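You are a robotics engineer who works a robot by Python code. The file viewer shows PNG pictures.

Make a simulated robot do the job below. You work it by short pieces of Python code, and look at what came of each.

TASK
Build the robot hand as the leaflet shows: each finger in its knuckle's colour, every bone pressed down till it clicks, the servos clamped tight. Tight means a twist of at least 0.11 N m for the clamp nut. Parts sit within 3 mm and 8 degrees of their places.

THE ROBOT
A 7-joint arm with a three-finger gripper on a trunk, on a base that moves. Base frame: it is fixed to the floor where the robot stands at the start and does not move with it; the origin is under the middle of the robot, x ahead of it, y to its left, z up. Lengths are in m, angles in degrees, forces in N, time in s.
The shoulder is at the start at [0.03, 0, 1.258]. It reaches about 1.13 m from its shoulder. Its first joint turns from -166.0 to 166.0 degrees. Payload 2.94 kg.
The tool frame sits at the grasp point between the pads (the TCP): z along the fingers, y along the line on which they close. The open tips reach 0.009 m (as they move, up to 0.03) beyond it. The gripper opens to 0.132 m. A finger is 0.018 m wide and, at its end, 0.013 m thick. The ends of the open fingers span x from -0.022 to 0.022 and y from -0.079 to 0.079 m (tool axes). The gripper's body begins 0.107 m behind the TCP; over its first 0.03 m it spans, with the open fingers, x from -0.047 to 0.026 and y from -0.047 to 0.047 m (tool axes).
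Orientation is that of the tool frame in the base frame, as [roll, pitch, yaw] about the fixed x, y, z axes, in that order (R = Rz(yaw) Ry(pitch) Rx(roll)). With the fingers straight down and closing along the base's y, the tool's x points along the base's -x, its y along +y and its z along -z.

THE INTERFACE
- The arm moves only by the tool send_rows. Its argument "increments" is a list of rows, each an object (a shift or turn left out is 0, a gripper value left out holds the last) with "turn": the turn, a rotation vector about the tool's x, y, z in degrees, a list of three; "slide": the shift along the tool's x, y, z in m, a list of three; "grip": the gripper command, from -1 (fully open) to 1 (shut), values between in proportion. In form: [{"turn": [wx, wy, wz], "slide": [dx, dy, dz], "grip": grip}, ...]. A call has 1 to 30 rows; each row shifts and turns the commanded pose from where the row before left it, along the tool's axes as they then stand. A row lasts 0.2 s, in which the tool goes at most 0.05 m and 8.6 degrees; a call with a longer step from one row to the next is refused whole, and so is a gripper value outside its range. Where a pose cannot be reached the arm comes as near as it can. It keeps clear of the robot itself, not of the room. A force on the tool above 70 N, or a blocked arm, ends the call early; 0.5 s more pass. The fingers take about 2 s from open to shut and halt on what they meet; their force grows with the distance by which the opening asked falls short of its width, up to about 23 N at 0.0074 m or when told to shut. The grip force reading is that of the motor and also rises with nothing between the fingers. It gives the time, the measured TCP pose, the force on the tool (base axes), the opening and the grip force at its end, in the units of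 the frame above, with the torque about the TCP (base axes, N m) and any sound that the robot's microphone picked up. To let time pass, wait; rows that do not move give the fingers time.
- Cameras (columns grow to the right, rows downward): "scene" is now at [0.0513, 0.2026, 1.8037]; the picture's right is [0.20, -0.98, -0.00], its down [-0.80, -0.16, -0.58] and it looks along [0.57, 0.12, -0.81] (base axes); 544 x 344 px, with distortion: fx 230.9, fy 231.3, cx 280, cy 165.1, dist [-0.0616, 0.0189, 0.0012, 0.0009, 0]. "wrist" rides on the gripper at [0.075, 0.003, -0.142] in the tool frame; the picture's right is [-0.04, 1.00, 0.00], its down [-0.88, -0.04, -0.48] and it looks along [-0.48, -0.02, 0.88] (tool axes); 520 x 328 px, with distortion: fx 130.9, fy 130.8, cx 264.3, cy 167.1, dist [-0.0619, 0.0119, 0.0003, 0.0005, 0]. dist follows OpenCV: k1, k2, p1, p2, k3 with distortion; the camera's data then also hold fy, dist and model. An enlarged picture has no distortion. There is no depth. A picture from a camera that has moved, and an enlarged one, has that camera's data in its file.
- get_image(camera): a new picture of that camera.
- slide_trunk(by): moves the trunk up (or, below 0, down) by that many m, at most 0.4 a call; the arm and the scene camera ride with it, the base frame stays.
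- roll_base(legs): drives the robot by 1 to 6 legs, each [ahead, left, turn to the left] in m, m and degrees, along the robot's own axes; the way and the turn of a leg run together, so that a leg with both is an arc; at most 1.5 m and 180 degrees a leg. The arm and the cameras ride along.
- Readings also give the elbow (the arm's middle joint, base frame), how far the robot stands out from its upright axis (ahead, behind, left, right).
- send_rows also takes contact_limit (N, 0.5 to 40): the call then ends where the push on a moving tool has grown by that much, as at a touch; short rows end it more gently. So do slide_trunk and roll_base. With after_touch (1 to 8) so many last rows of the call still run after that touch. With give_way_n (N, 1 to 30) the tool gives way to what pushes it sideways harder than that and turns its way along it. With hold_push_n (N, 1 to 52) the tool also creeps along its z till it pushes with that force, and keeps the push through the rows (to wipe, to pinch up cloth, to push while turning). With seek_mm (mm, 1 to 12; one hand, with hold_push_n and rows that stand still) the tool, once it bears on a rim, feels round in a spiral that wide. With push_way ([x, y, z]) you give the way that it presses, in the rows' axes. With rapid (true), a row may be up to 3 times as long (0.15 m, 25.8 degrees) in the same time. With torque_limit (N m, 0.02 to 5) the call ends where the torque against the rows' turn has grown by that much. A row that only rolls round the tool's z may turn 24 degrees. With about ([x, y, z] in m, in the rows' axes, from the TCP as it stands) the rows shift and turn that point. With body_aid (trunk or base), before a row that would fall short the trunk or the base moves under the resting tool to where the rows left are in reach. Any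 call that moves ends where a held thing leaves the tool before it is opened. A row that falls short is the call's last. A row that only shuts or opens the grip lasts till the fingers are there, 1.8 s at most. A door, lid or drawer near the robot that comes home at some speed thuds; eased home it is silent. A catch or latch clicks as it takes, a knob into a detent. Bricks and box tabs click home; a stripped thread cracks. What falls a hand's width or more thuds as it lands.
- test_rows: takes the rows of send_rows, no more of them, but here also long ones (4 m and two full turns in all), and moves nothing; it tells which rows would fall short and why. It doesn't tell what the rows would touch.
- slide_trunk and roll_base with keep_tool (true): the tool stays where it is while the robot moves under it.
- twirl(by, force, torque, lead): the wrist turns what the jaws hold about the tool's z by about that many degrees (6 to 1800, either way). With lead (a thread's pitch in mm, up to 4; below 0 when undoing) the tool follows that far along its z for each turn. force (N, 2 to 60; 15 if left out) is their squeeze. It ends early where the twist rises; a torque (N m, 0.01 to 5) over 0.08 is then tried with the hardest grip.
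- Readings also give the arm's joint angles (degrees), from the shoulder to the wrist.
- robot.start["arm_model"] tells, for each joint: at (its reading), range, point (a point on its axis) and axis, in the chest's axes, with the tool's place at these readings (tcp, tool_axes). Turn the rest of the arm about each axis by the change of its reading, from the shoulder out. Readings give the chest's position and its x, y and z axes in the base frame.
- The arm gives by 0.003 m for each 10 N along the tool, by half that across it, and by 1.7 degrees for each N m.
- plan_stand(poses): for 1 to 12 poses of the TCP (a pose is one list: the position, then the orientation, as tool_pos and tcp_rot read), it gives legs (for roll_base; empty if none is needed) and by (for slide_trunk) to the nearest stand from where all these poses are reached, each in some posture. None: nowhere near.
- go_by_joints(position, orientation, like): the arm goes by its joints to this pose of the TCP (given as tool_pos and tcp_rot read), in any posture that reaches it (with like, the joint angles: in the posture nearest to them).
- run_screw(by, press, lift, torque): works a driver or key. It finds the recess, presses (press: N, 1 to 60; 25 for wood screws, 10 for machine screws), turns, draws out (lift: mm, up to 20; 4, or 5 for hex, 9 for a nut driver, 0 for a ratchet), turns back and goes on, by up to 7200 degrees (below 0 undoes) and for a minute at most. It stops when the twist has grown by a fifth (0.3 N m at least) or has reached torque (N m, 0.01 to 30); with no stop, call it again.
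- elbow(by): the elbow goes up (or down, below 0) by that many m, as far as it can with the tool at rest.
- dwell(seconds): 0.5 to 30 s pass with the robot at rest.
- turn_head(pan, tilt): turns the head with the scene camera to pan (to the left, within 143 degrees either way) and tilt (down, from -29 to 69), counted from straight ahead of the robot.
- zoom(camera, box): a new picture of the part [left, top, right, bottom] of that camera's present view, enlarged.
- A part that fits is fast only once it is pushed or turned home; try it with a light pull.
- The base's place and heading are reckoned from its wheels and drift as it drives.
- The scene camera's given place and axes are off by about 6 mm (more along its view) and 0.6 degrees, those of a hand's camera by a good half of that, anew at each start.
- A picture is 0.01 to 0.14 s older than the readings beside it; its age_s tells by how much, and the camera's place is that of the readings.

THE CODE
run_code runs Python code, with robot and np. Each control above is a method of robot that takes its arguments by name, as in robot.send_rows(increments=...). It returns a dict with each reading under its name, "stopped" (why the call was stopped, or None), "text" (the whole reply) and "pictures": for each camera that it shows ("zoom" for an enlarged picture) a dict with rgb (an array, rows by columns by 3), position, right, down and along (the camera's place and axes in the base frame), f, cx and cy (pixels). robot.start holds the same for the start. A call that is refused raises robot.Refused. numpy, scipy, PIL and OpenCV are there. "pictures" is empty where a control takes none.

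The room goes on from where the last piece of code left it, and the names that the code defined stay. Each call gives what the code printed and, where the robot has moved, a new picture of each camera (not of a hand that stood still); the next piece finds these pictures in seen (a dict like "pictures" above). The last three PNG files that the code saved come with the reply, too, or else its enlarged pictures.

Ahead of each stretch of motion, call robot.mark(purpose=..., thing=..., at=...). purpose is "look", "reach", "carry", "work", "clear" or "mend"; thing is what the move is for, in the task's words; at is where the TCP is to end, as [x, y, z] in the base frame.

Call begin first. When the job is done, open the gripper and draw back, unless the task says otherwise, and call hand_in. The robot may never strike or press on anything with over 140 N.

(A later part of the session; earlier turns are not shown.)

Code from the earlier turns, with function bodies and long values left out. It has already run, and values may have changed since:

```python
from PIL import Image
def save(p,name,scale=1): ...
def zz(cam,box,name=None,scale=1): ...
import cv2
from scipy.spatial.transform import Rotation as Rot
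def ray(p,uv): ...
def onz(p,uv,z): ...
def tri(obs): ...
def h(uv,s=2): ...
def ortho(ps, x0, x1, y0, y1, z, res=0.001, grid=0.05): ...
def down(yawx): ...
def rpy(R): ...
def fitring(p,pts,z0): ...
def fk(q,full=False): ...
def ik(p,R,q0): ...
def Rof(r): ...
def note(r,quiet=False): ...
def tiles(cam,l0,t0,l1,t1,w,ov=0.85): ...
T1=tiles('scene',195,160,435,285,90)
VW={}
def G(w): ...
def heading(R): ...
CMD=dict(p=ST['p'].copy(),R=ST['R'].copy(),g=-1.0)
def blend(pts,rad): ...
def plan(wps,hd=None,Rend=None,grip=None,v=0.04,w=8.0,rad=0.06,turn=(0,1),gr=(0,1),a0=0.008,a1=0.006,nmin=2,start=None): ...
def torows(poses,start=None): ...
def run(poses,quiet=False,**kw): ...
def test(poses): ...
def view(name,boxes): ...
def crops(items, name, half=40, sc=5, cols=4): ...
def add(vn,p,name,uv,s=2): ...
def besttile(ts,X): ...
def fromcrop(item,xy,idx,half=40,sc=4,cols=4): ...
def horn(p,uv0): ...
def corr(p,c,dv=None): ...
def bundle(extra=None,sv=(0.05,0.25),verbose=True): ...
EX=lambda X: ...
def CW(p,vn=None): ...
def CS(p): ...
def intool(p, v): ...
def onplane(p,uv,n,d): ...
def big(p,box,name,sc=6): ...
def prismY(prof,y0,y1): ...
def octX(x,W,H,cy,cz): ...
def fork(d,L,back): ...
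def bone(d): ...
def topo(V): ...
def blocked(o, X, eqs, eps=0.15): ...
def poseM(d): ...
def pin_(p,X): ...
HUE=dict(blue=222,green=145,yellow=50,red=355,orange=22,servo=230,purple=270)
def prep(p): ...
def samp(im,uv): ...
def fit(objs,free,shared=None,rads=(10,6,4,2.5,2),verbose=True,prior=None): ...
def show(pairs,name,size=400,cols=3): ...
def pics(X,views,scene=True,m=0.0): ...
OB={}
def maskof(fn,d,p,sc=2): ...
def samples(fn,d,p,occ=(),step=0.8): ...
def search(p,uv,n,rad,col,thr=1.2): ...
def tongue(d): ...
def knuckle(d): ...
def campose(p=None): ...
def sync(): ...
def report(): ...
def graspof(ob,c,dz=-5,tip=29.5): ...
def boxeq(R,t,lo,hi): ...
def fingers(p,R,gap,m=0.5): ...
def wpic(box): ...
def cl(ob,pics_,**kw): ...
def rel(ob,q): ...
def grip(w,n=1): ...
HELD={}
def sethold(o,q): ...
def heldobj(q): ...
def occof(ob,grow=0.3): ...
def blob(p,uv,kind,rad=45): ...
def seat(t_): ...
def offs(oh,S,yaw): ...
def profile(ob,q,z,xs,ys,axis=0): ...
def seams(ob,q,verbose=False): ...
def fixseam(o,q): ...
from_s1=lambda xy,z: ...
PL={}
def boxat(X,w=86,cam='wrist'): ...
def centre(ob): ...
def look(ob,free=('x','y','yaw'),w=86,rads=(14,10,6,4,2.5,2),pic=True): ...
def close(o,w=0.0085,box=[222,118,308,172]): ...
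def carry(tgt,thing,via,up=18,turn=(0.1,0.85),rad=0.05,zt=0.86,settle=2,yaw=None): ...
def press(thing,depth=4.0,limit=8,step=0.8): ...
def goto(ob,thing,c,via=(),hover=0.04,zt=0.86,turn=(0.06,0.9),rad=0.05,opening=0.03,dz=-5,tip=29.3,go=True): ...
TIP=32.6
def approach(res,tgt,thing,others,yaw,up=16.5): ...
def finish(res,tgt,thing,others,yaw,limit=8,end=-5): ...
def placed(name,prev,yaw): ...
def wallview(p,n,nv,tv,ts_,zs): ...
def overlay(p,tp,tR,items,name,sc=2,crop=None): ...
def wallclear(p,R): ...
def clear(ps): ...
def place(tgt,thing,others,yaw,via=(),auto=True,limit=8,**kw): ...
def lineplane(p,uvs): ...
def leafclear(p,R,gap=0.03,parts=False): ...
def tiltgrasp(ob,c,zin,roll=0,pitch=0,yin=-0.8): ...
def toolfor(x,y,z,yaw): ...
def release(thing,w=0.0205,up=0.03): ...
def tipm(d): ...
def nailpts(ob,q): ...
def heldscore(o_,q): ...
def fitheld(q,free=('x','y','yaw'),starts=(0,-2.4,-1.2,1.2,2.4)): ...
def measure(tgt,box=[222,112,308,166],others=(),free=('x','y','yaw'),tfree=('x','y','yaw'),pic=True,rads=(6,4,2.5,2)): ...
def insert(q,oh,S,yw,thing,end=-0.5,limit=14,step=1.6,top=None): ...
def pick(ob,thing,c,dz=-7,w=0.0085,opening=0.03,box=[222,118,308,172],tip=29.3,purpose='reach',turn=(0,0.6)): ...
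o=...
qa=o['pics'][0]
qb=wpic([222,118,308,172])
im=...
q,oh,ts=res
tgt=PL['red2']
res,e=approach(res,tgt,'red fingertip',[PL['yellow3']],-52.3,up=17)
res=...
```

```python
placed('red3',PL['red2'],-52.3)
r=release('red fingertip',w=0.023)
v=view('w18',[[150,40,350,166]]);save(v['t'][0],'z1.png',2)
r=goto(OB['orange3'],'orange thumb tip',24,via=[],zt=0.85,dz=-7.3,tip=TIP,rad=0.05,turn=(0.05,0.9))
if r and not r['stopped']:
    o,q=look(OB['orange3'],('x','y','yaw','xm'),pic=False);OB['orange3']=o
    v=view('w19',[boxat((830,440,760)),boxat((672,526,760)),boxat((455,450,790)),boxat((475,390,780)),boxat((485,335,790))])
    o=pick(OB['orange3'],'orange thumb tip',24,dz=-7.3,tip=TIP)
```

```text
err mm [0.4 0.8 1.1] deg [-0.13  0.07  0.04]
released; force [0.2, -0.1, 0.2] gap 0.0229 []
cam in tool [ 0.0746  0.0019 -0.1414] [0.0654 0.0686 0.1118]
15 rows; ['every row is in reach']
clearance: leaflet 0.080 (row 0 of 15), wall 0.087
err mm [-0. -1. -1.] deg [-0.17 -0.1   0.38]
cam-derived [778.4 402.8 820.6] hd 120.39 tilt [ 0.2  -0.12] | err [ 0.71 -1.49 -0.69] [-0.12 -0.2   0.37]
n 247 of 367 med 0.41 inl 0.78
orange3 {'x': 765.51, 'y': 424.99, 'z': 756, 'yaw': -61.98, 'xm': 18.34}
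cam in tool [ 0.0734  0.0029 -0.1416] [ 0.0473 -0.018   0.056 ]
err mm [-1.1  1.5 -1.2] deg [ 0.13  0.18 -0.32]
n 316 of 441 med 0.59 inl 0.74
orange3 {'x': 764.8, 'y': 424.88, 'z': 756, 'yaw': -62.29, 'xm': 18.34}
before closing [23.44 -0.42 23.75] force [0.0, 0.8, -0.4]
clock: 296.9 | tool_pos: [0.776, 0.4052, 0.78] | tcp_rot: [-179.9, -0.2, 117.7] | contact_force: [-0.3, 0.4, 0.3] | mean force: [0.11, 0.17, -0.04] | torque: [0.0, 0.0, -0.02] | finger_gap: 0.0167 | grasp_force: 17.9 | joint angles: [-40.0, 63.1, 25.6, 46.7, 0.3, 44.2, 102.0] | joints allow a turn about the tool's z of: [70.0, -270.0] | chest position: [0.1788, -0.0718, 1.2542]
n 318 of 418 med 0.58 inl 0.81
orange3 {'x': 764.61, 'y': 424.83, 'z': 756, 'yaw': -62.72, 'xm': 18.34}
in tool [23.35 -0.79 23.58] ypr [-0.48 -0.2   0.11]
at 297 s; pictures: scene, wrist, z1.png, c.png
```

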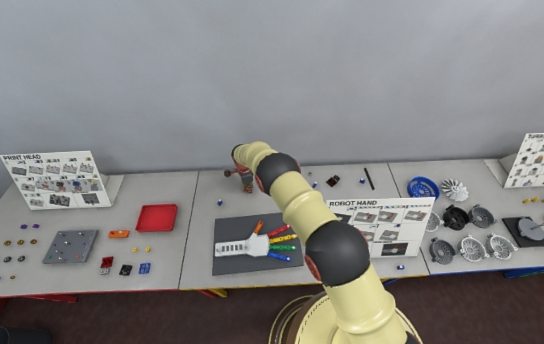

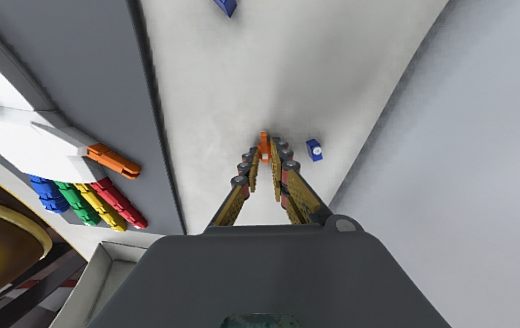

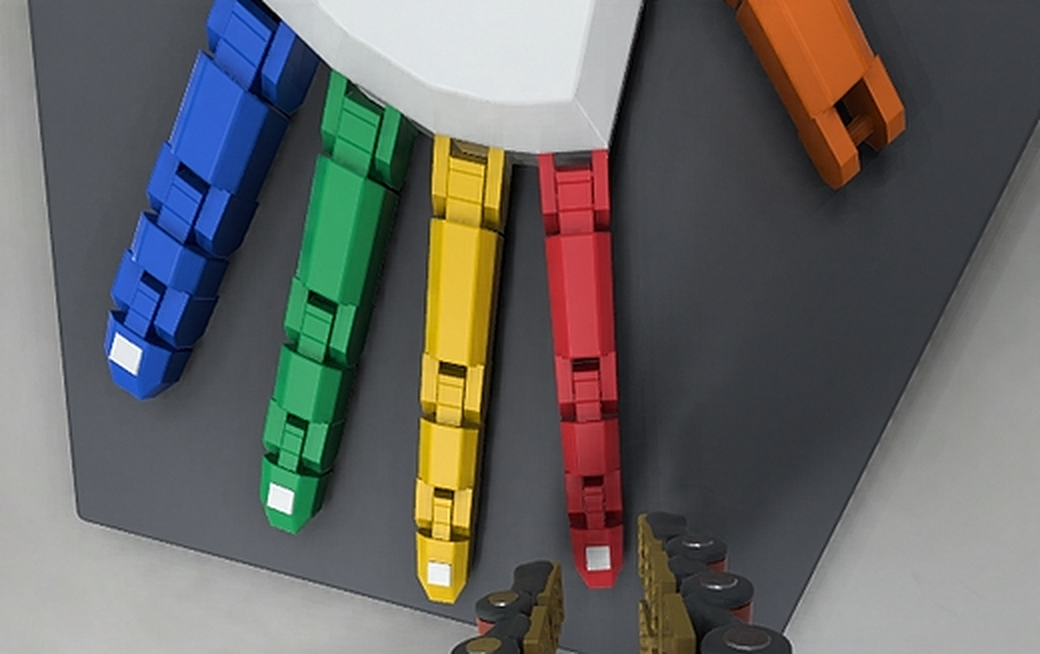

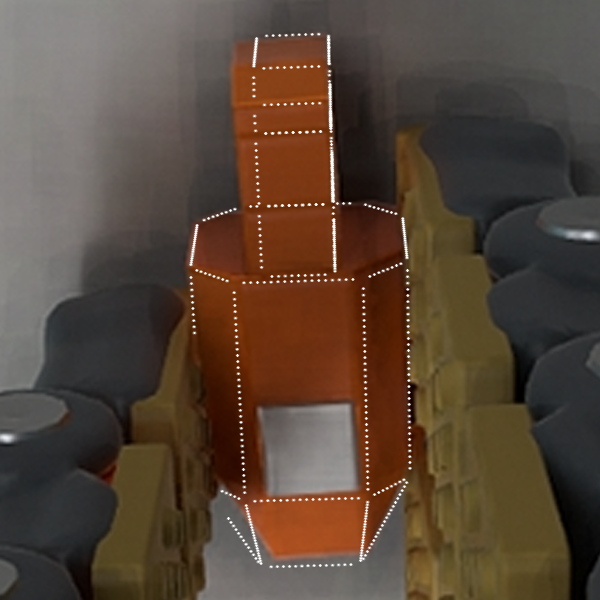

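```python
q=o['pics'][0];o=cl(o,[q],Wt=7.19);o['d']['yaw']+=1.5;fit([o],['x','y','yaw','xm'],rads=(6,4,2.5,2));fixseam(o,q);sethold(o,q);HELD['tl']=HELD['tl']+[-0.1,0,0.3]
OB['orange3']=o;show([(o,q)],'c0.png',size=600)
res=place(PL['orange1'],'orange thumb tip',[],-14.9,via=[],zt=0.845,up=22,rad=0.04,turn=(0.15,0.9),limit=9)
```

```text
n 381 of 429 med 0.35 inl 0.92
orange3 {'x': 764.3, 'y': 423.98, 'z': 756, 'yaw': -60.75, 'xm': 17.14, 'Wt': 7.19}
in tool [23.31 -1.46 23.58] ypr [ 1.48 -0.21  0.1 ]
17 rows; ['every row is in reach']
clearance: leaflet 0.200 (row 12 of 17), wall 0.087
clock: 300.4 | tool_pos: [0.6338, 0.2973, 0.8145] | tcp_rot: [-180.0, 0.1, 163.5] | contact_force: [0.0, -0.9, 0.0] | mean force: [0.17, -0.22, -0.18] | torque: [0.0, 0.02, 0.01] | finger_gap: 0.0167 | grasp_force: 19.0 | joint angles: [-41.0, 34.9, 42.8, 77.7, -0.1, 24.3, 57.5] | joints allow a turn about the tool's z of: [110.0, -230.0] | chest position: [0.1773, -0.0726, 1.2533]
err mm [0.6 0.7 0.7] deg [-0.03 -0.1  -0.12]
cam-derived [633.8 296.9 814.4] hd 163.55 tilt [ 0.12 -0.  ] | err [0.59 0.29 0.63] [-0.   -0.12 -0.07]
held scores [(1.2, np.float64(0.47), np.float64(23.7)), (-1.2, np.float64(0.46), np.float64(23.1)), (0, np.float64(0.45), np.float64(23.1)), (-2.4, np.float64(0.33), np.float64(21.1)), (2.4, np.float64(0.3), np.float64(25.4))]
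in tool [23.43 -1.47 23.88] ypr [ 1.51 -0.21  0.1 ]
  orange1 seen - map [-0.86, -0.48, 0.0, -0.33]
held - seat: along 1.03 lateral 1.43 up 22.58 yaw 0.19
clock: 305.0 | tool_pos: [0.6309, 0.295, 0.791] | tcp_rot: [-179.9, 0.1, 163.6] | contact_force: [-0.1, -2.3, 0.3] | torque: [-0.01, 0.02, 0.07] | finger_gap: 0.0167 | grasp_force: 18.7 | joint angles: [-41.1, 37.5, 43.2, 76.1, -0.2, 23.0, 57.6] | joints allow a turn about the tool's z of: [110.0, -230.0] | chest position: [0.1773, -0.0731, 1.2533] | heard: snap | stopped in row 19: the force on the tool changed by as much as was asked; the commanded pose now lies on the row's line, as far along as the tool got
STOPPED stopped in row 19: the force on the tool changed by as much as was asked; the commanded pose now lies on the row's line, as far along as the tool got
cam-derived [632.3 297.  791.1] hd 163.71 tilt [-0.04 -0.06] | err [1.39 1.95 0.14] [0.06 0.1  0.11]
held scores [(0, np.float64(0.36), np.float64(23.5))]
in tool [23.2  -1.54 23.88] ypr [ 1.72 -1.3   0.1 ]
  orange1 seen - map [-1.38, 0.44, 0.0, -0.04]
held - seat: along 0.46 lateral -0.09 up -0.64 yaw 0.28
at 305 s; pictures: scene, wrist, c0.png, c.png
```

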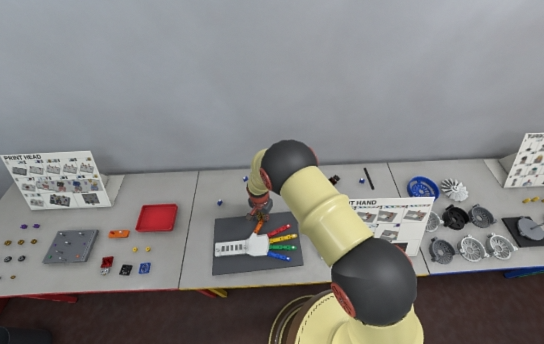

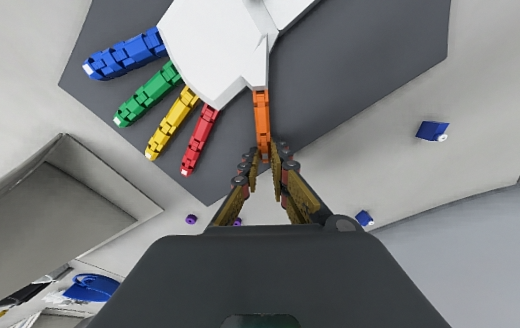

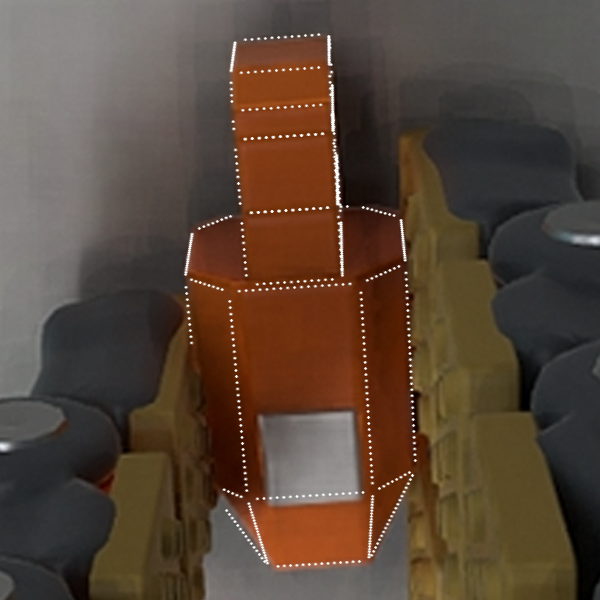

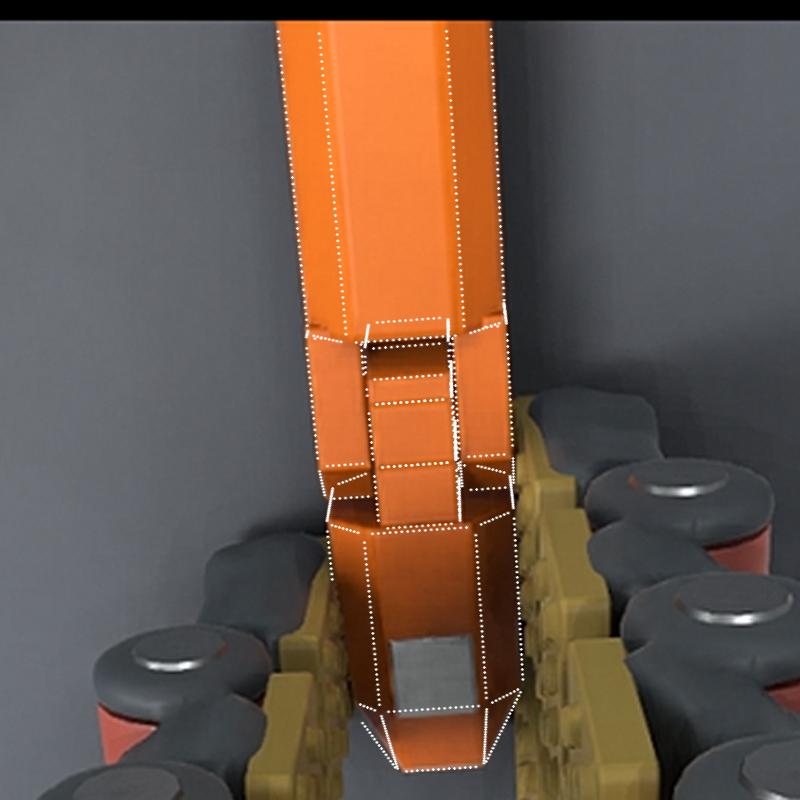

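```python
placed('orange3',PL['orange1'],-14.9)
r=release('orange thumb tip',w=0.024)
v=view('w20',[boxat((483,340,785)),boxat((470,395,775)),boxat((672,526,760)),boxat((830,440,760))])
ZT=746.55
DS=dict(sL=22.8,sW=12.,sH=22.8,hx=5.6,hr=5.3,hz0=26.5,hz1=29.5,br=5.5)
def cyl(x,y,r,z0,z1,n=24): return np.array([(x+r*np.cos(t),y+r*np.sin(t),z) for z in(z0,z1) for t in np.arange(n)*2*np.pi/n])
def servo(d):
    b=np.array([(sx*d['sL']/2,sy*d['sW']/2,z) for sx in(1,-1) for sy in(1,-1) for z in(0,d['sH'])],float)
    return [b,cyl(d['hx'],0,d['br'],d['sH'],d['hz0']),cyl(d['hx'],0,d['hr'],d['hz0'],d['hz1'])]
SV={}
for n,(x,y,yaw,vs) in dict(A=(671,527,20,['w8','w11','w20']),B=(831,440,135,['w3','w8','w17','w19']),C=(862,81,-15,['w10','w12','w13','w14']),D=(932,-163,85,['w6','w12','w15','w16']),E=(527,-321,105,['w1'])).items():
    SV[n]=dict(name='servo'+n,fn=servo,col='servo',base=DS,d=dict(x=x,y=y,z=ZT,yaw=yaw),pics=pics((x,y,760),vs))
show([(ob,p) for ob in SV.values() for p in ob['pics']],'c0.png',size=250,cols=7)
```

```text
err mm [-2.1 -1.8  1. ] deg [-0.16 -0.08  0.09]
released; force [-1.2, -0.3, 0.6] gap 0.0241 []
cam in tool [ 0.0732  0.0046 -0.1413] [0.063  0.0639 0.1904]
at 307 s; pictures: scene, wrist, c0.png
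```

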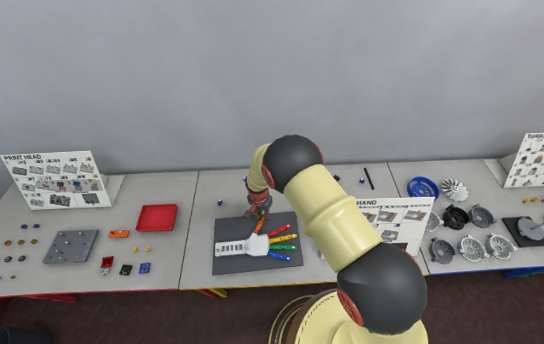

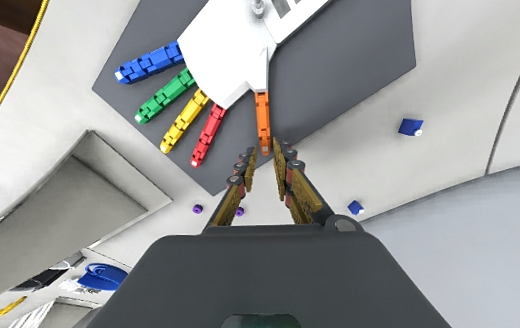

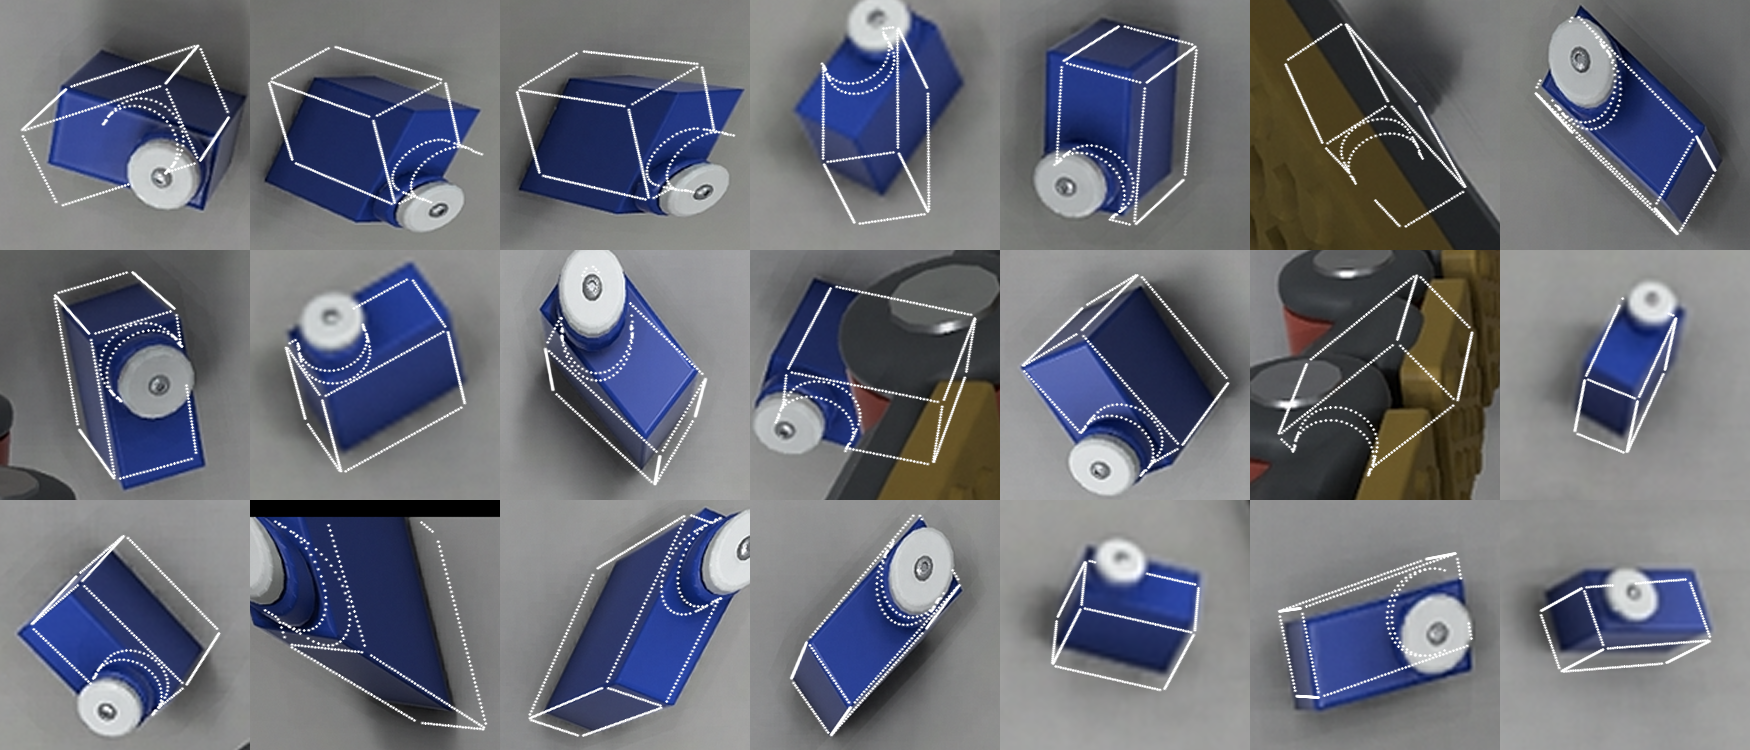

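```python
def cyl(x,y,r,z0,z1,n=16): return np.array([(x+r*np.cos(t),y+r*np.sin(t),z) for z in(z0,z1) for t in np.arange(n)*2*np.pi/n])
use=dict(A=[0,1,2,3],B=[0,2,3,4],C=[0,2,4],D=[0,3,4],E=[0,1])
SV['A']['d'].update(yaw=62,x=672,y=526)
per=[]
for n,ob in SV.items():
    for k in use[n]:
        cand=[]
        for dy in(-15,0,15):
            o_=cl(ob,[ob['pics'][k]]);o_['d']['yaw']+=dy;fit([o_],['x','y','yaw'],rads=(25,16,10,6,4,2.5),verbose=False);p=o_['pics'][0];p.setdefault('occ',[]);cand.append((heldscore(o_,p),o_))
        o_=max(cand,key=lambda t:t[0])[1];per.append(o_)
fit(per,['x','y','yaw'],shared=(DS,['sL','sW','sH','hx','br','hz0']),rads=(6,4,3,2.5,2))
show([(ob,ob['pics'][0]) for ob in per],'c0.png',size=280,cols=6)
```

```text
n 2349 of 4023 med 0.24 inl 0.87
{'sL': 23.27, 'sW': 12.18, 'sH': 20.44, 'hx': 6.02, 'br': 4.52, 'hz0': 26.24}
servoA {'x': 665.99, 'y': 526.59, 'z': 746.55, 'yaw': 42.3}
servoA {'x': 673.53, 'y': 529.43, 'z': 746.55, 'yaw': 55.98}
servoA {'x': 671.44, 'y': 530.53, 'z': 746.55, 'yaw': 64.42}
servoA {'x': 675.91, 'y': 533.84, 'z': 746.55, 'yaw': 58.23}
servoB {'x': 833.25, 'y': 441.61, 'z': 746.55, 'yaw': 136.76}
servoB {'x': 832.19, 'y': 441.29, 'z': 746.55, 'yaw': 136.24}
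servoB {'x': 833.67, 'y': 438.94, 'z': 746.55, 'yaw': 136.83}
servoB {'x': 834.97, 'y': 441.27, 'z': 746.55, 'yaw': 136.07}
servoC {'x': 863.98, 'y': 78.38, 'z': 746.55, 'yaw': -22.84}
servoC {'x': 862.32, 'y': 77.81, 'z': 746.55, 'yaw': -22.08}
servoC {'x': 866.8, 'y': 81.68, 'z': 746.55, 'yaw': -13.27}
servoD {'x': 936.33, 'y': -163.26, 'z': 746.55, 'yaw': 83.68}
servoD {'x': 932.37, 'y': -162.72, 'z': 746.55, 'yaw': 83.14}
servoD {'x': 936.81, 'y': -163.64, 'z': 746.55, 'yaw': 82.04}
servoE {'x': 529.53, 'y': -320.34, 'z': 746.55, 'yaw': 100.21}
servoE {'x': 530.28, 'y': -322.28, 'z': 746.55, 'yaw': 101.61}
at 307 s; pictures: c0.png
```

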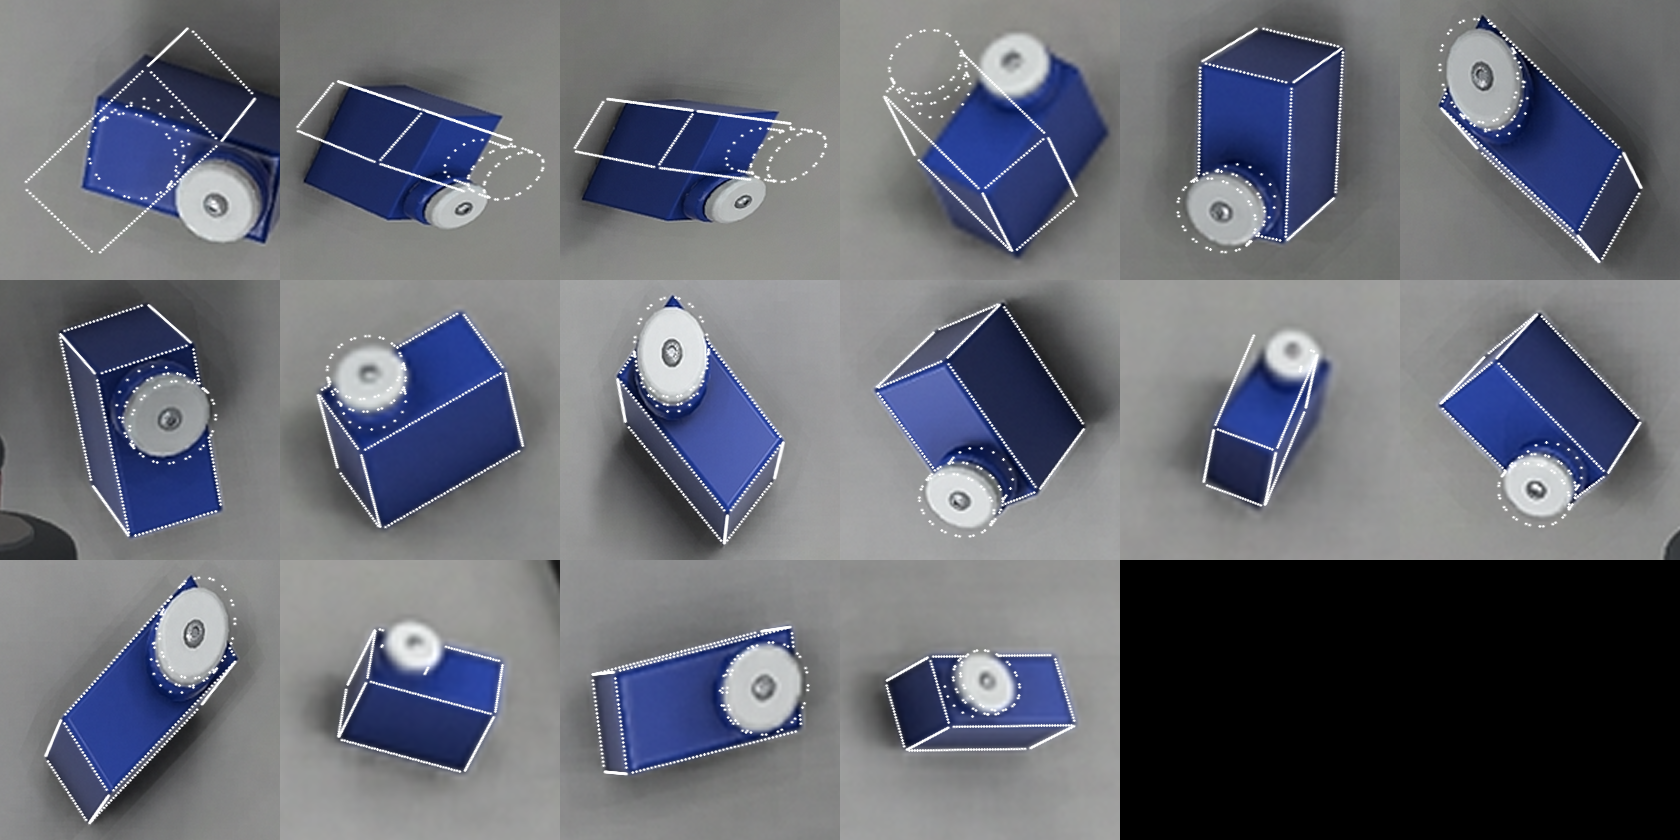

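```python
DS.update(sL=23.2,sW=12.1,sH=20.45,hx=6.0,br=4.9,hr=4.8,hz0=26.2,hz1=28.8)
SV['A']['d'].update(yaw=-22,x=673,y=527);oa=cl(SV['A'],[SV['A']['pics'][0]]);fit([oa],['x','y','yaw'],rads=(25,16,10,6,4,2.5));SV['A']['d']=oa['d']
SV['B']['d'].update(x=833.3,y=440.5,yaw=136.5);SV['C']['d'].update(x=863.2,y=78.1,yaw=-22.4);SV['D']['d'].update(x=935,y=-163.2,yaw=83);SV['E']['d'].update(x=529.8,y=-321,yaw=100.6)
DP=dict(pitch_=19.,pL=24.,pW=13.)
def pockets(d):
    # x along the forearm (toward the palm), origin at the middle pocket's mouth
    return [np.array([((k-2)*d['pitch_']+sx*d['pW']/2,sy*d['pL']/2,z) for sx in(1,-1) for sy in(1,-1) for z in(0,-0.02)],float) for k in d.get('ks',range(5))]
ps_=[CW(VW['w11']['t'][1]),CW(VW['w5']['t'][6]),CW(VW['w19']['t'][3]),CW(VW['w8']['t'][4])]+[besttile([CS(p) for p in T1],(0.47,0.395,0.775))[1]]+[CS(zz('scene',[213,234,259,263]))]
for z in(770,773,776,779):
    A=onz(ps_[0],h((529,450)),z/1000);B=onz(ps_[0],h((648,350)),z/1000);C_=onz(ps_[0],h((553,56)),z/1000);E_=onz(ps_[0],h((363,590)),z/1000)
    print(z,np.linalg.norm(A-B).round(4),np.linalg.norm(B-C_).round(4),np.linalg.norm(A-E_).round(4),(A+C_)/2)
save(ps_[-1],'z1.png',2);save(CW(VW['w11']['t'][0]),'z2.png',2);save(ps_[3],'z3.png',2)
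```

```text
n 195 of 296 med 0.66 inl 0.77
servoA {'x': 673.8, 'y': 526.11, 'z': 746.55, 'yaw': -15.81}
770 0.0132 0.0242 0.0196 [0.4711 0.399  0.77  ]
773 0.013 0.0239 0.0193 [0.472  0.3979 0.773 ]
776 0.0128 0.0235 0.019 [0.4728 0.3968 0.776 ]
779 0.0126 0.0231 0.0187 [0.4737 0.3956 0.779 ]
at 307 s; pictures: z1.png, z2.png, z3.png
```

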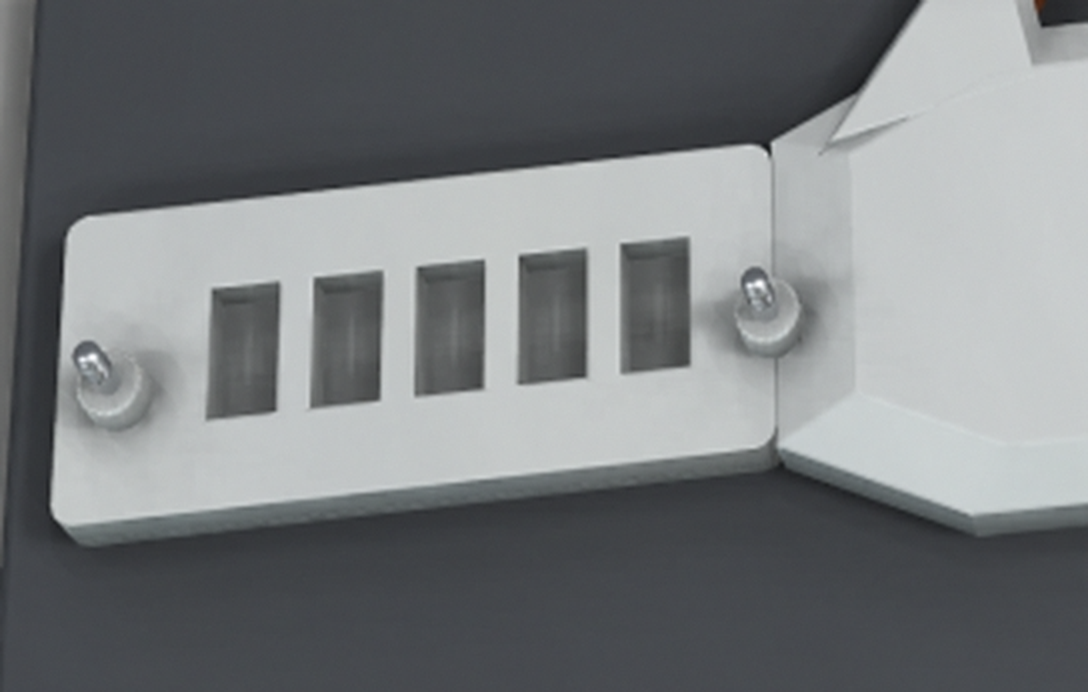

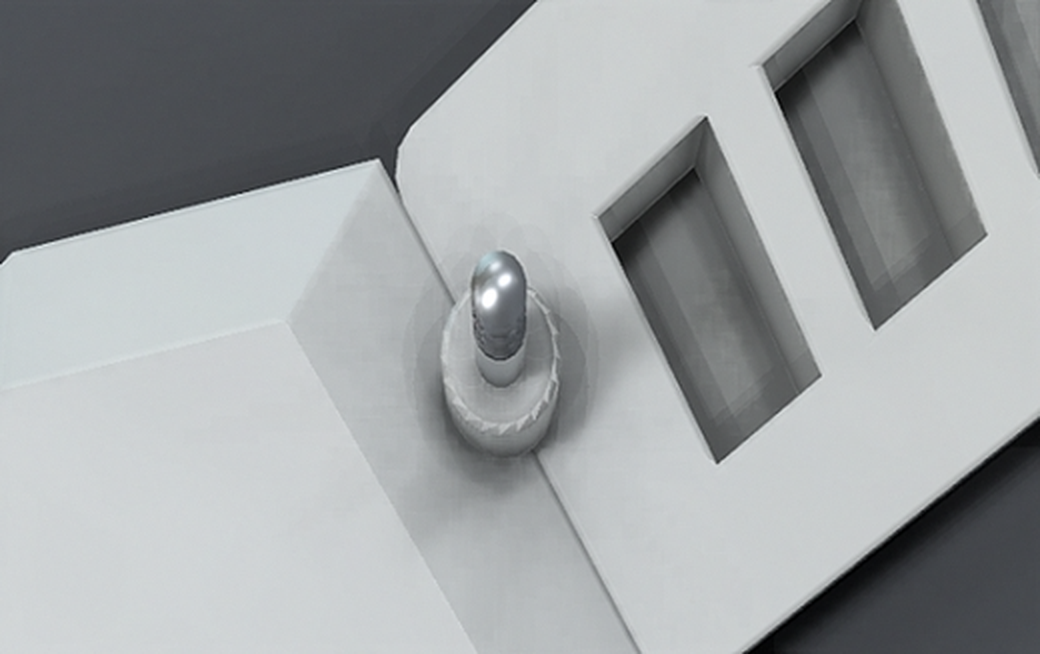

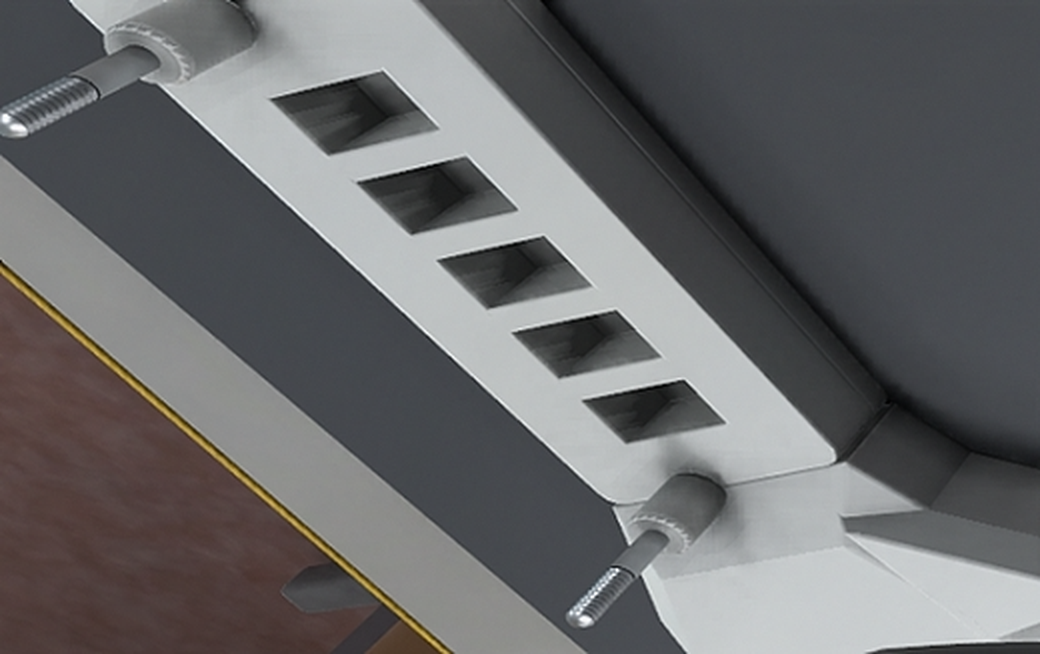

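```python
sz=ps_[-1];p8=ps_[3];p11a=CW(VW['w11']['t'][0]);p11b=ps_[0]
def T3(name,*obs):
    X,res_=tri([(p,h(uv)) for p,uv in obs]);print(name,(X*1000).round(1),(np.array(res_)*1000).round(1));return X*1000
# pocket nearest the palm: far corners / near corners
c1=T3('p5 far-palm',(p8,(726,423)),(p11a,(717,464)),(sz,(690,238)))
c2=T3('p5 far-elbow',(p8,(682,380)),(p11a,(821,376)),(sz,(622,245)))
c3=T3('p5 near-elbow',(p8,(583,400)),(p11a,(707,116)),(sz,(622,373)))
c4=T3('p5 near-palm',(p8,(626,443)),(p11a,(596,216)),(sz,(689,366)))
c5=T3('p1 far-elbow',(p8,(385,70)),(sz,(212,289)))
c6=T3('p1 near-elbow',(p8,(271,99)),(sz,(207,419)))
def vert(p,uv,xy):
    o,d=ray(p,h(uv));t=((np.array(xy)*0.001-o[:2])@d[:2])/(d[:2]@d[:2]);X=(o+d*t)*1000;return X.round(1)
zt_=np.mean([c1[2],c2[2],c3[2],c4[2]]);print('top',zt_)
c3w=onz(p11a,h((707,116)),zt_/1000)*1000;print('floor',vert(p11a,(693,169),c3w[:2]),c3w)
s2=T3('stud2 top',(p8,(578,617)),(p11a,(498,275)),(sz,(755,279)))
s1=T3('stud1 top',(p8,(12,123)),(sz,(88,354)))
for nm,uv in(('post top',(657,537)),('thread start',(622,574)),('post base',(700,492))):print(nm,vert(p8,uv,s2[:2]))
for nm,uv in(('post top',(148,52)),('thread start',(85,87))):print(nm,vert(p8,uv,s1[:2]))
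print(np.linalg.norm((s1-s2)[:2]))
```

```text
p5 far-palm [496.6 358.4 776.1] [0.6 0.7 0.1]
p5 far-elbow [492.9 370.5 776.2] [0.7 0.7 0.1]
p5 near-elbow [470.5 363.6 776. ] [0.5 0.6 0.2]
p5 near-palm [474.  351.5 776.1] [0.5 0.8 0.4]
p1 far-elbow [470.8 443.7 775.8] [0.1 0.1]
p1 near-elbow [448.1 436.6 776. ] [0.2 0.2]
top 776.0864584044857
floor [470.7 363.  764.4] [470.787  363.0521 776.0865]
stud2 top [483.5 338.3 804.9] [0.8 0.6 0.7]
stud1 top [448.7 453.2 804. ] [0.3 0.3]
post top [483.4 338.4 787.3]
thread start [483.4 338.4 795.5]
post base [483.6 338.3 776.8]
post top [448.4 453.8 786.2]
thread start [448.6 453.4 795. ]
120.1071208048633
at 307 s; pictures: none, as the robot has not moved
```

```python
PK=dict(name='pockets',fn=pockets,col=None,base=DP,d=dict(x=472.4,y=397.4,z=776.1,yaw=-73.),pics=[p8,p11b,sz,CW(VW['w19']['t'][3])])
DP.update(pL=23.6,pW=12.8)
pp=[cl(PK,[p]) for p in PK['pics']]
fit(pp,['x','y','yaw'],shared=(DP,['pitch_','pL','pW']),rads=(8,5,3,2.5,2))
show([(o_,o_['pics'][0]) for o_ in pp],'c0.png',size=500,cols=4)
def sgrasp(ob,xt=9.5,depth=12):
    d=ob['d'];hd=(d['yaw']+90)%360;R=down(hd);top=np.array([d['x'],d['y'],ZT+DS['sH']])
    return (top-R@np.array([xt,-0.85,33-depth]))*0.001,hd
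def sgoto(ob,thing,via=(),zt=0.86,turn=(0.06,0.9),rad=0.05,hover=0.045):
    pg,hg=sgrasp(ob);p0,_=sync();ph=pg+[0,0,hover]
    ps=plan([[p0[0],p0[1],zt]]+list(via)+[[ph[0],ph[1],zt],ph],hd=hg,grip=G(0.036),turn=turn,gr=(0.2,0.6),rad=rad,w=8.3,a1=0.005)
    test(ps)
    if clear(ps)<0.025: print('not run');return
    robot.mark(purpose='reach',thing=thing,at=[float(x) for x in pg])
    r=run(ps,quiet=True);report();return r
def slook(ob):
    q=wpic(boxat(centre(ob)));cand=[]
    for dy in(-8,0,8):
        o_=cl(ob,[q]);o_['d']['yaw']+=dy;fit([o_],['x','y','yaw'],rads=(20,14,10,6,4,2.5,2),verbose=False);cand.append((heldscore(o_,q),o_))
    sc,o=max(cand,key=lambda t:t[0]);print(round(sc,2),o['d']);show([(o,q)],'c.png',size=600);return o
SV['A']['d']['yaw']=-20
r=sgoto(SV['A'],'servo')
SV['A']=slook(SV['A'])
```

```text
n 2111 of 2111 med 0.09 inl 1.0
{'pitch_': 18.96, 'pL': 23.73, 'pW': 12.75}
pockets {'x': 471.99, 'y': 397.81, 'z': 776.1, 'yaw': -73.31}
pockets {'x': 472.81, 'y': 396.61, 'z': 776.1, 'yaw': -72.95}
pockets {'x': 472.46, 'y': 397.69, 'z': 776.1, 'yaw': -72.86}
pockets {'x': 473.24, 'y': 397.9, 'z': 776.1, 'yaw': -73.0}
19 rows; ['every row is in reach']
clearance: leaflet 0.200 (row 0 of 19), wall 0.144
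err mm [ 0.8  0.2 -0.9] deg [ 0.06 -0.13  0.3 ]
cam-derived [672.4 516.8 831.3] hd 70.23 tilt [-0.08 -0.04] | err [ 1.01 -0.1  -1.66] [-0.04  0.08  0.23]
0.36 {'x': 674.2620462319925, 'y': 527.5655204364829, 'z': 746.55, 'yaw': -14.487375986575964}
at 312 s; pictures: scene, wrist, c0.png, c.png
```

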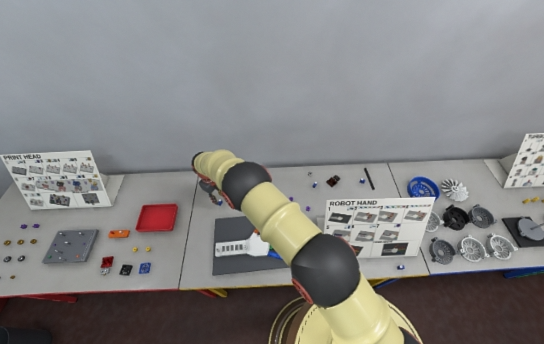

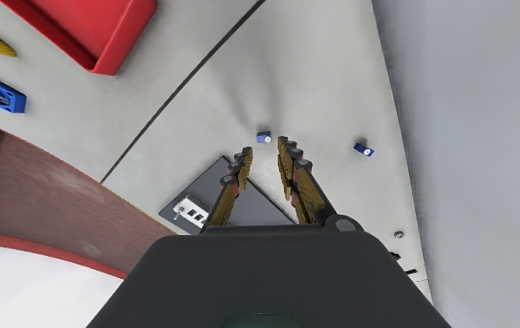

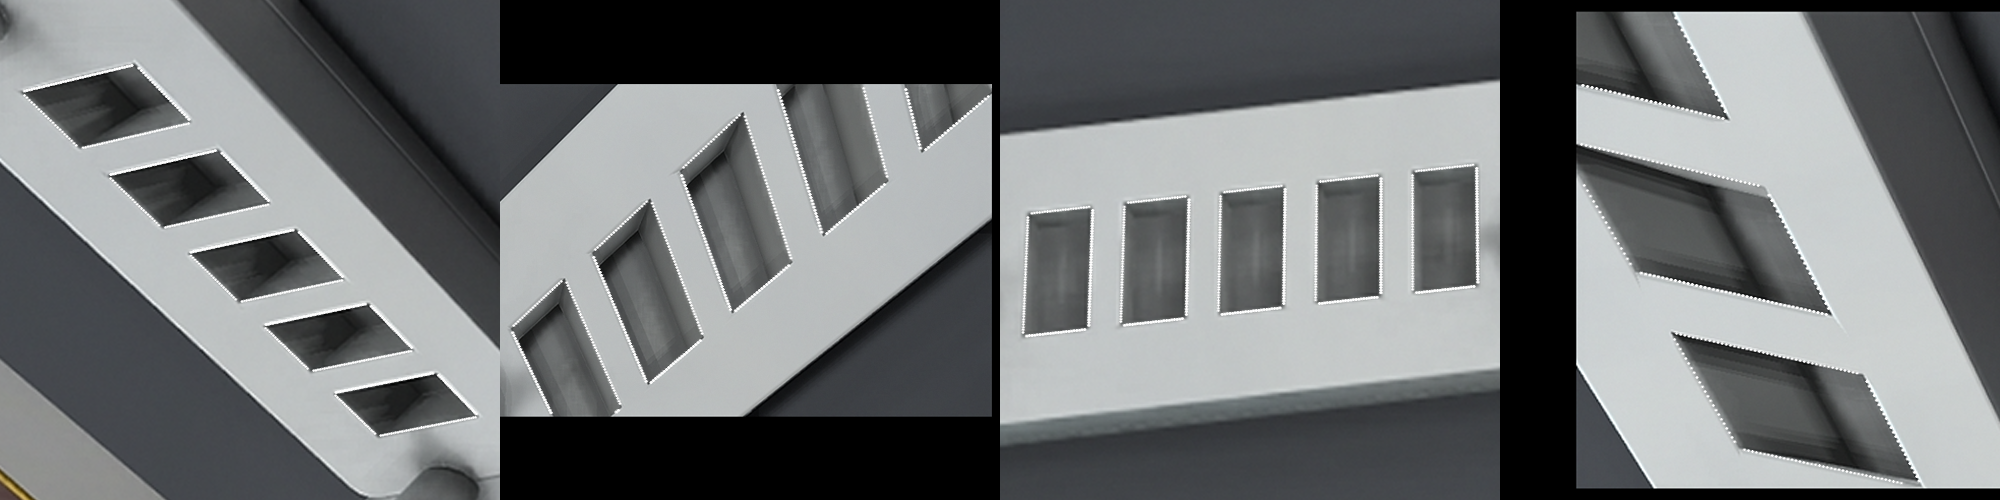

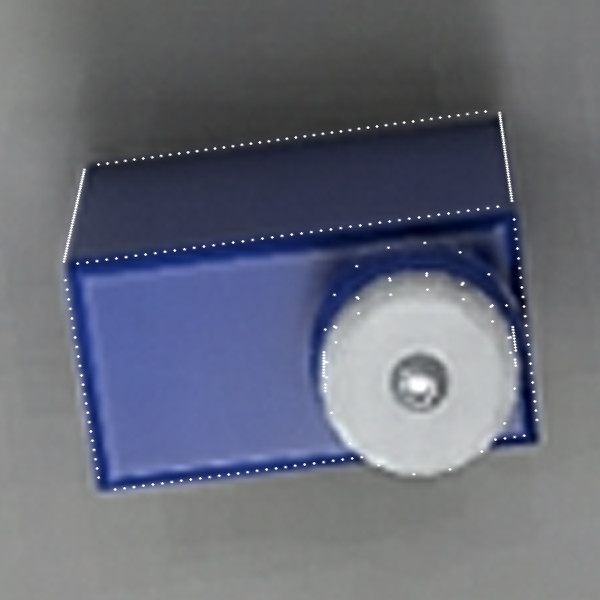

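```python
SAT=dict(yellow=0.72,servo=0.25)
def search(p,uv,n,rad,col,thr=1.2):
    s=np.arange(-rad-1,rad+1.01,0.5);P=uv[:,None]+n[:,None]*s[None,:,None]
    tg=np.stack([n[:,1],-n[:,0]],1)[:,None]
    c=(samp(p['_lab'],P)+samp(p['_lab'],P+tg)+samp(p['_lab'],P-tg))/3
    if col is not None: c[p['_outer'],:,0]*=0.25
    g=np.linalg.norm(c[:,2:]-c[:,:-2],axis=2);s=s[1:-1]
    pk=(g[:,1:-1]>=g[:,:-2])&(g[:,1:-1]>=g[:,2:]);sc=np.where(pk,np.minimum(g[:,1:-1],14)*np.exp(-0.5*(s[1:-1]/(rad*0.75))**2),0)
    if col is not None:
        hs=samp(p['_hsv'],P);isc=(np.abs((hs[...,0]-HUE[col]+180)%360-180)<(22 if col in('servo','purple') else 16))&(hs[...,1]>SAT.get(col,0.45))
        isc=cv2.dilate(isc.astype(np.uint8),np.ones((1,7),np.uint8))>0;sc=sc*isc[:,2:-2]
    k=sc.argmax(1)+1;ii=np.arange(len(k));a,b,c_=g[ii,k-1],g[ii,k],g[ii,k+1]
    dd=s[k]+0.5*np.clip(0.5*(a-c_)/np.minimum(a-2*b+c_,-1e-6),-1,1)
    ok=(sc.max(1)>0)&(b>thr)
    return uv+n*dd[:,None],ok,np.sqrt(np.minimum(b,8)/8)
PK['d'].update(x=472.6,y=397.4,yaw=-73.0)
SV['A']=slook(SV['A'])
def spick(ob,thing='servo',box=[222,118,308,172]):
    pg,hg=sgrasp(ob);p0,_=sync()
    ps=plan([pg+[0,0,0.03],pg],hd=hg,turn=(0,0.5),a1=0.003,rad=0.02)
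    robot.mark(purpose='reach',thing=thing,at=[float(x) for x in pg])
    r=run(ps,quiet=True)
    if r['stopped']:return
    q=wpic(box);o=cl(ob,[q]);fit([o],['x','y','yaw'],rads=(14,10,6,4,2.5,2),verbose=False);tl,Rl=rel(o,q);print('before closing',tl.round(2),'force',r['contact_force'])
    if abs(tl[1])>4 or not 7.6<tl[0]<10.3 or abs(tl[2]-41.45)>2.2:
        d_=np.array([tl[0]-9.3,tl[1]+0.85,tl[2]-41.45]);print('trim',d_)
        if np.abs(d_).max()>4.5:show([(o,q)],'c.png',size=600);return
        CMD.update(p=q['tp'].copy(),R=q['tR'].copy());r=run(plan([q['tp']+q['tR']@d_*0.001],Rend=q['tR'],a0=0.001,a1=0.001),quiet=True)
        q=wpic(box);o=cl(ob,[q]);fit([o],['x','y','yaw'],rads=(14,10,6,4,2.5,2),verbose=False);tl,Rl=rel(o,q);print('before closing',tl.round(2))
    grip(0.0145);q=wpic(box);o=cl(o,[q]);fit([o],['x','y','yaw'],rads=(14,10,6,4,2.5,2));sethold(o,q);show([(o,q)],'c.png',size=600)
    dz_=(tl[2]-HELD['tl'][2])/2;HELD['tl']=HELD['tl']+[-dz_*0.35,0,dz_];return o
o=spick(SV['A']);save(o['pics'][0],'z1.png',2)
```

```text
0.59 {'x': 674.2443712484425, 'y': 527.4294439103693, 'z': 746.55, 'yaw': -15.462582052943725}
err mm [-0.6  1.7  1.6] deg [-0.15 -0.17 -0.34]
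before closing [ 8.13 -0.39 42.82] force [-0.6, 0.0, 0.2]
clock: 314.9 | tool_pos: [0.6722, 0.5195, 0.7893] | tcp_rot: [179.9, -0.3, 74.7] | contact_force: [0.4, -0.3, 1.6] | mean force: [-0.09, 0.0, 0.04] | torque: [-0.01, 0.02, -0.03] | finger_gap: 0.0229 | grasp_force: 22.9 | joint angles: [-51.8, 63.7, 24.3, 46.0, 0.2, 45.4, 157.0] | joints allow a turn about the tool's z of: [10.0, -330.0] | chest position: [0.1776, -0.071, 1.2538]
n 188 of 244 med 0.51 inl 0.77
servoA {'x': 675.34, 'y': 525.2, 'z': 746.55, 'yaw': -13.29}
in tool [ 8.05 -0.86 42.1 ] ypr [92.12  0.1  -0.17]
at 315 s; pictures: scene, wrist, c.png, z1.png
```

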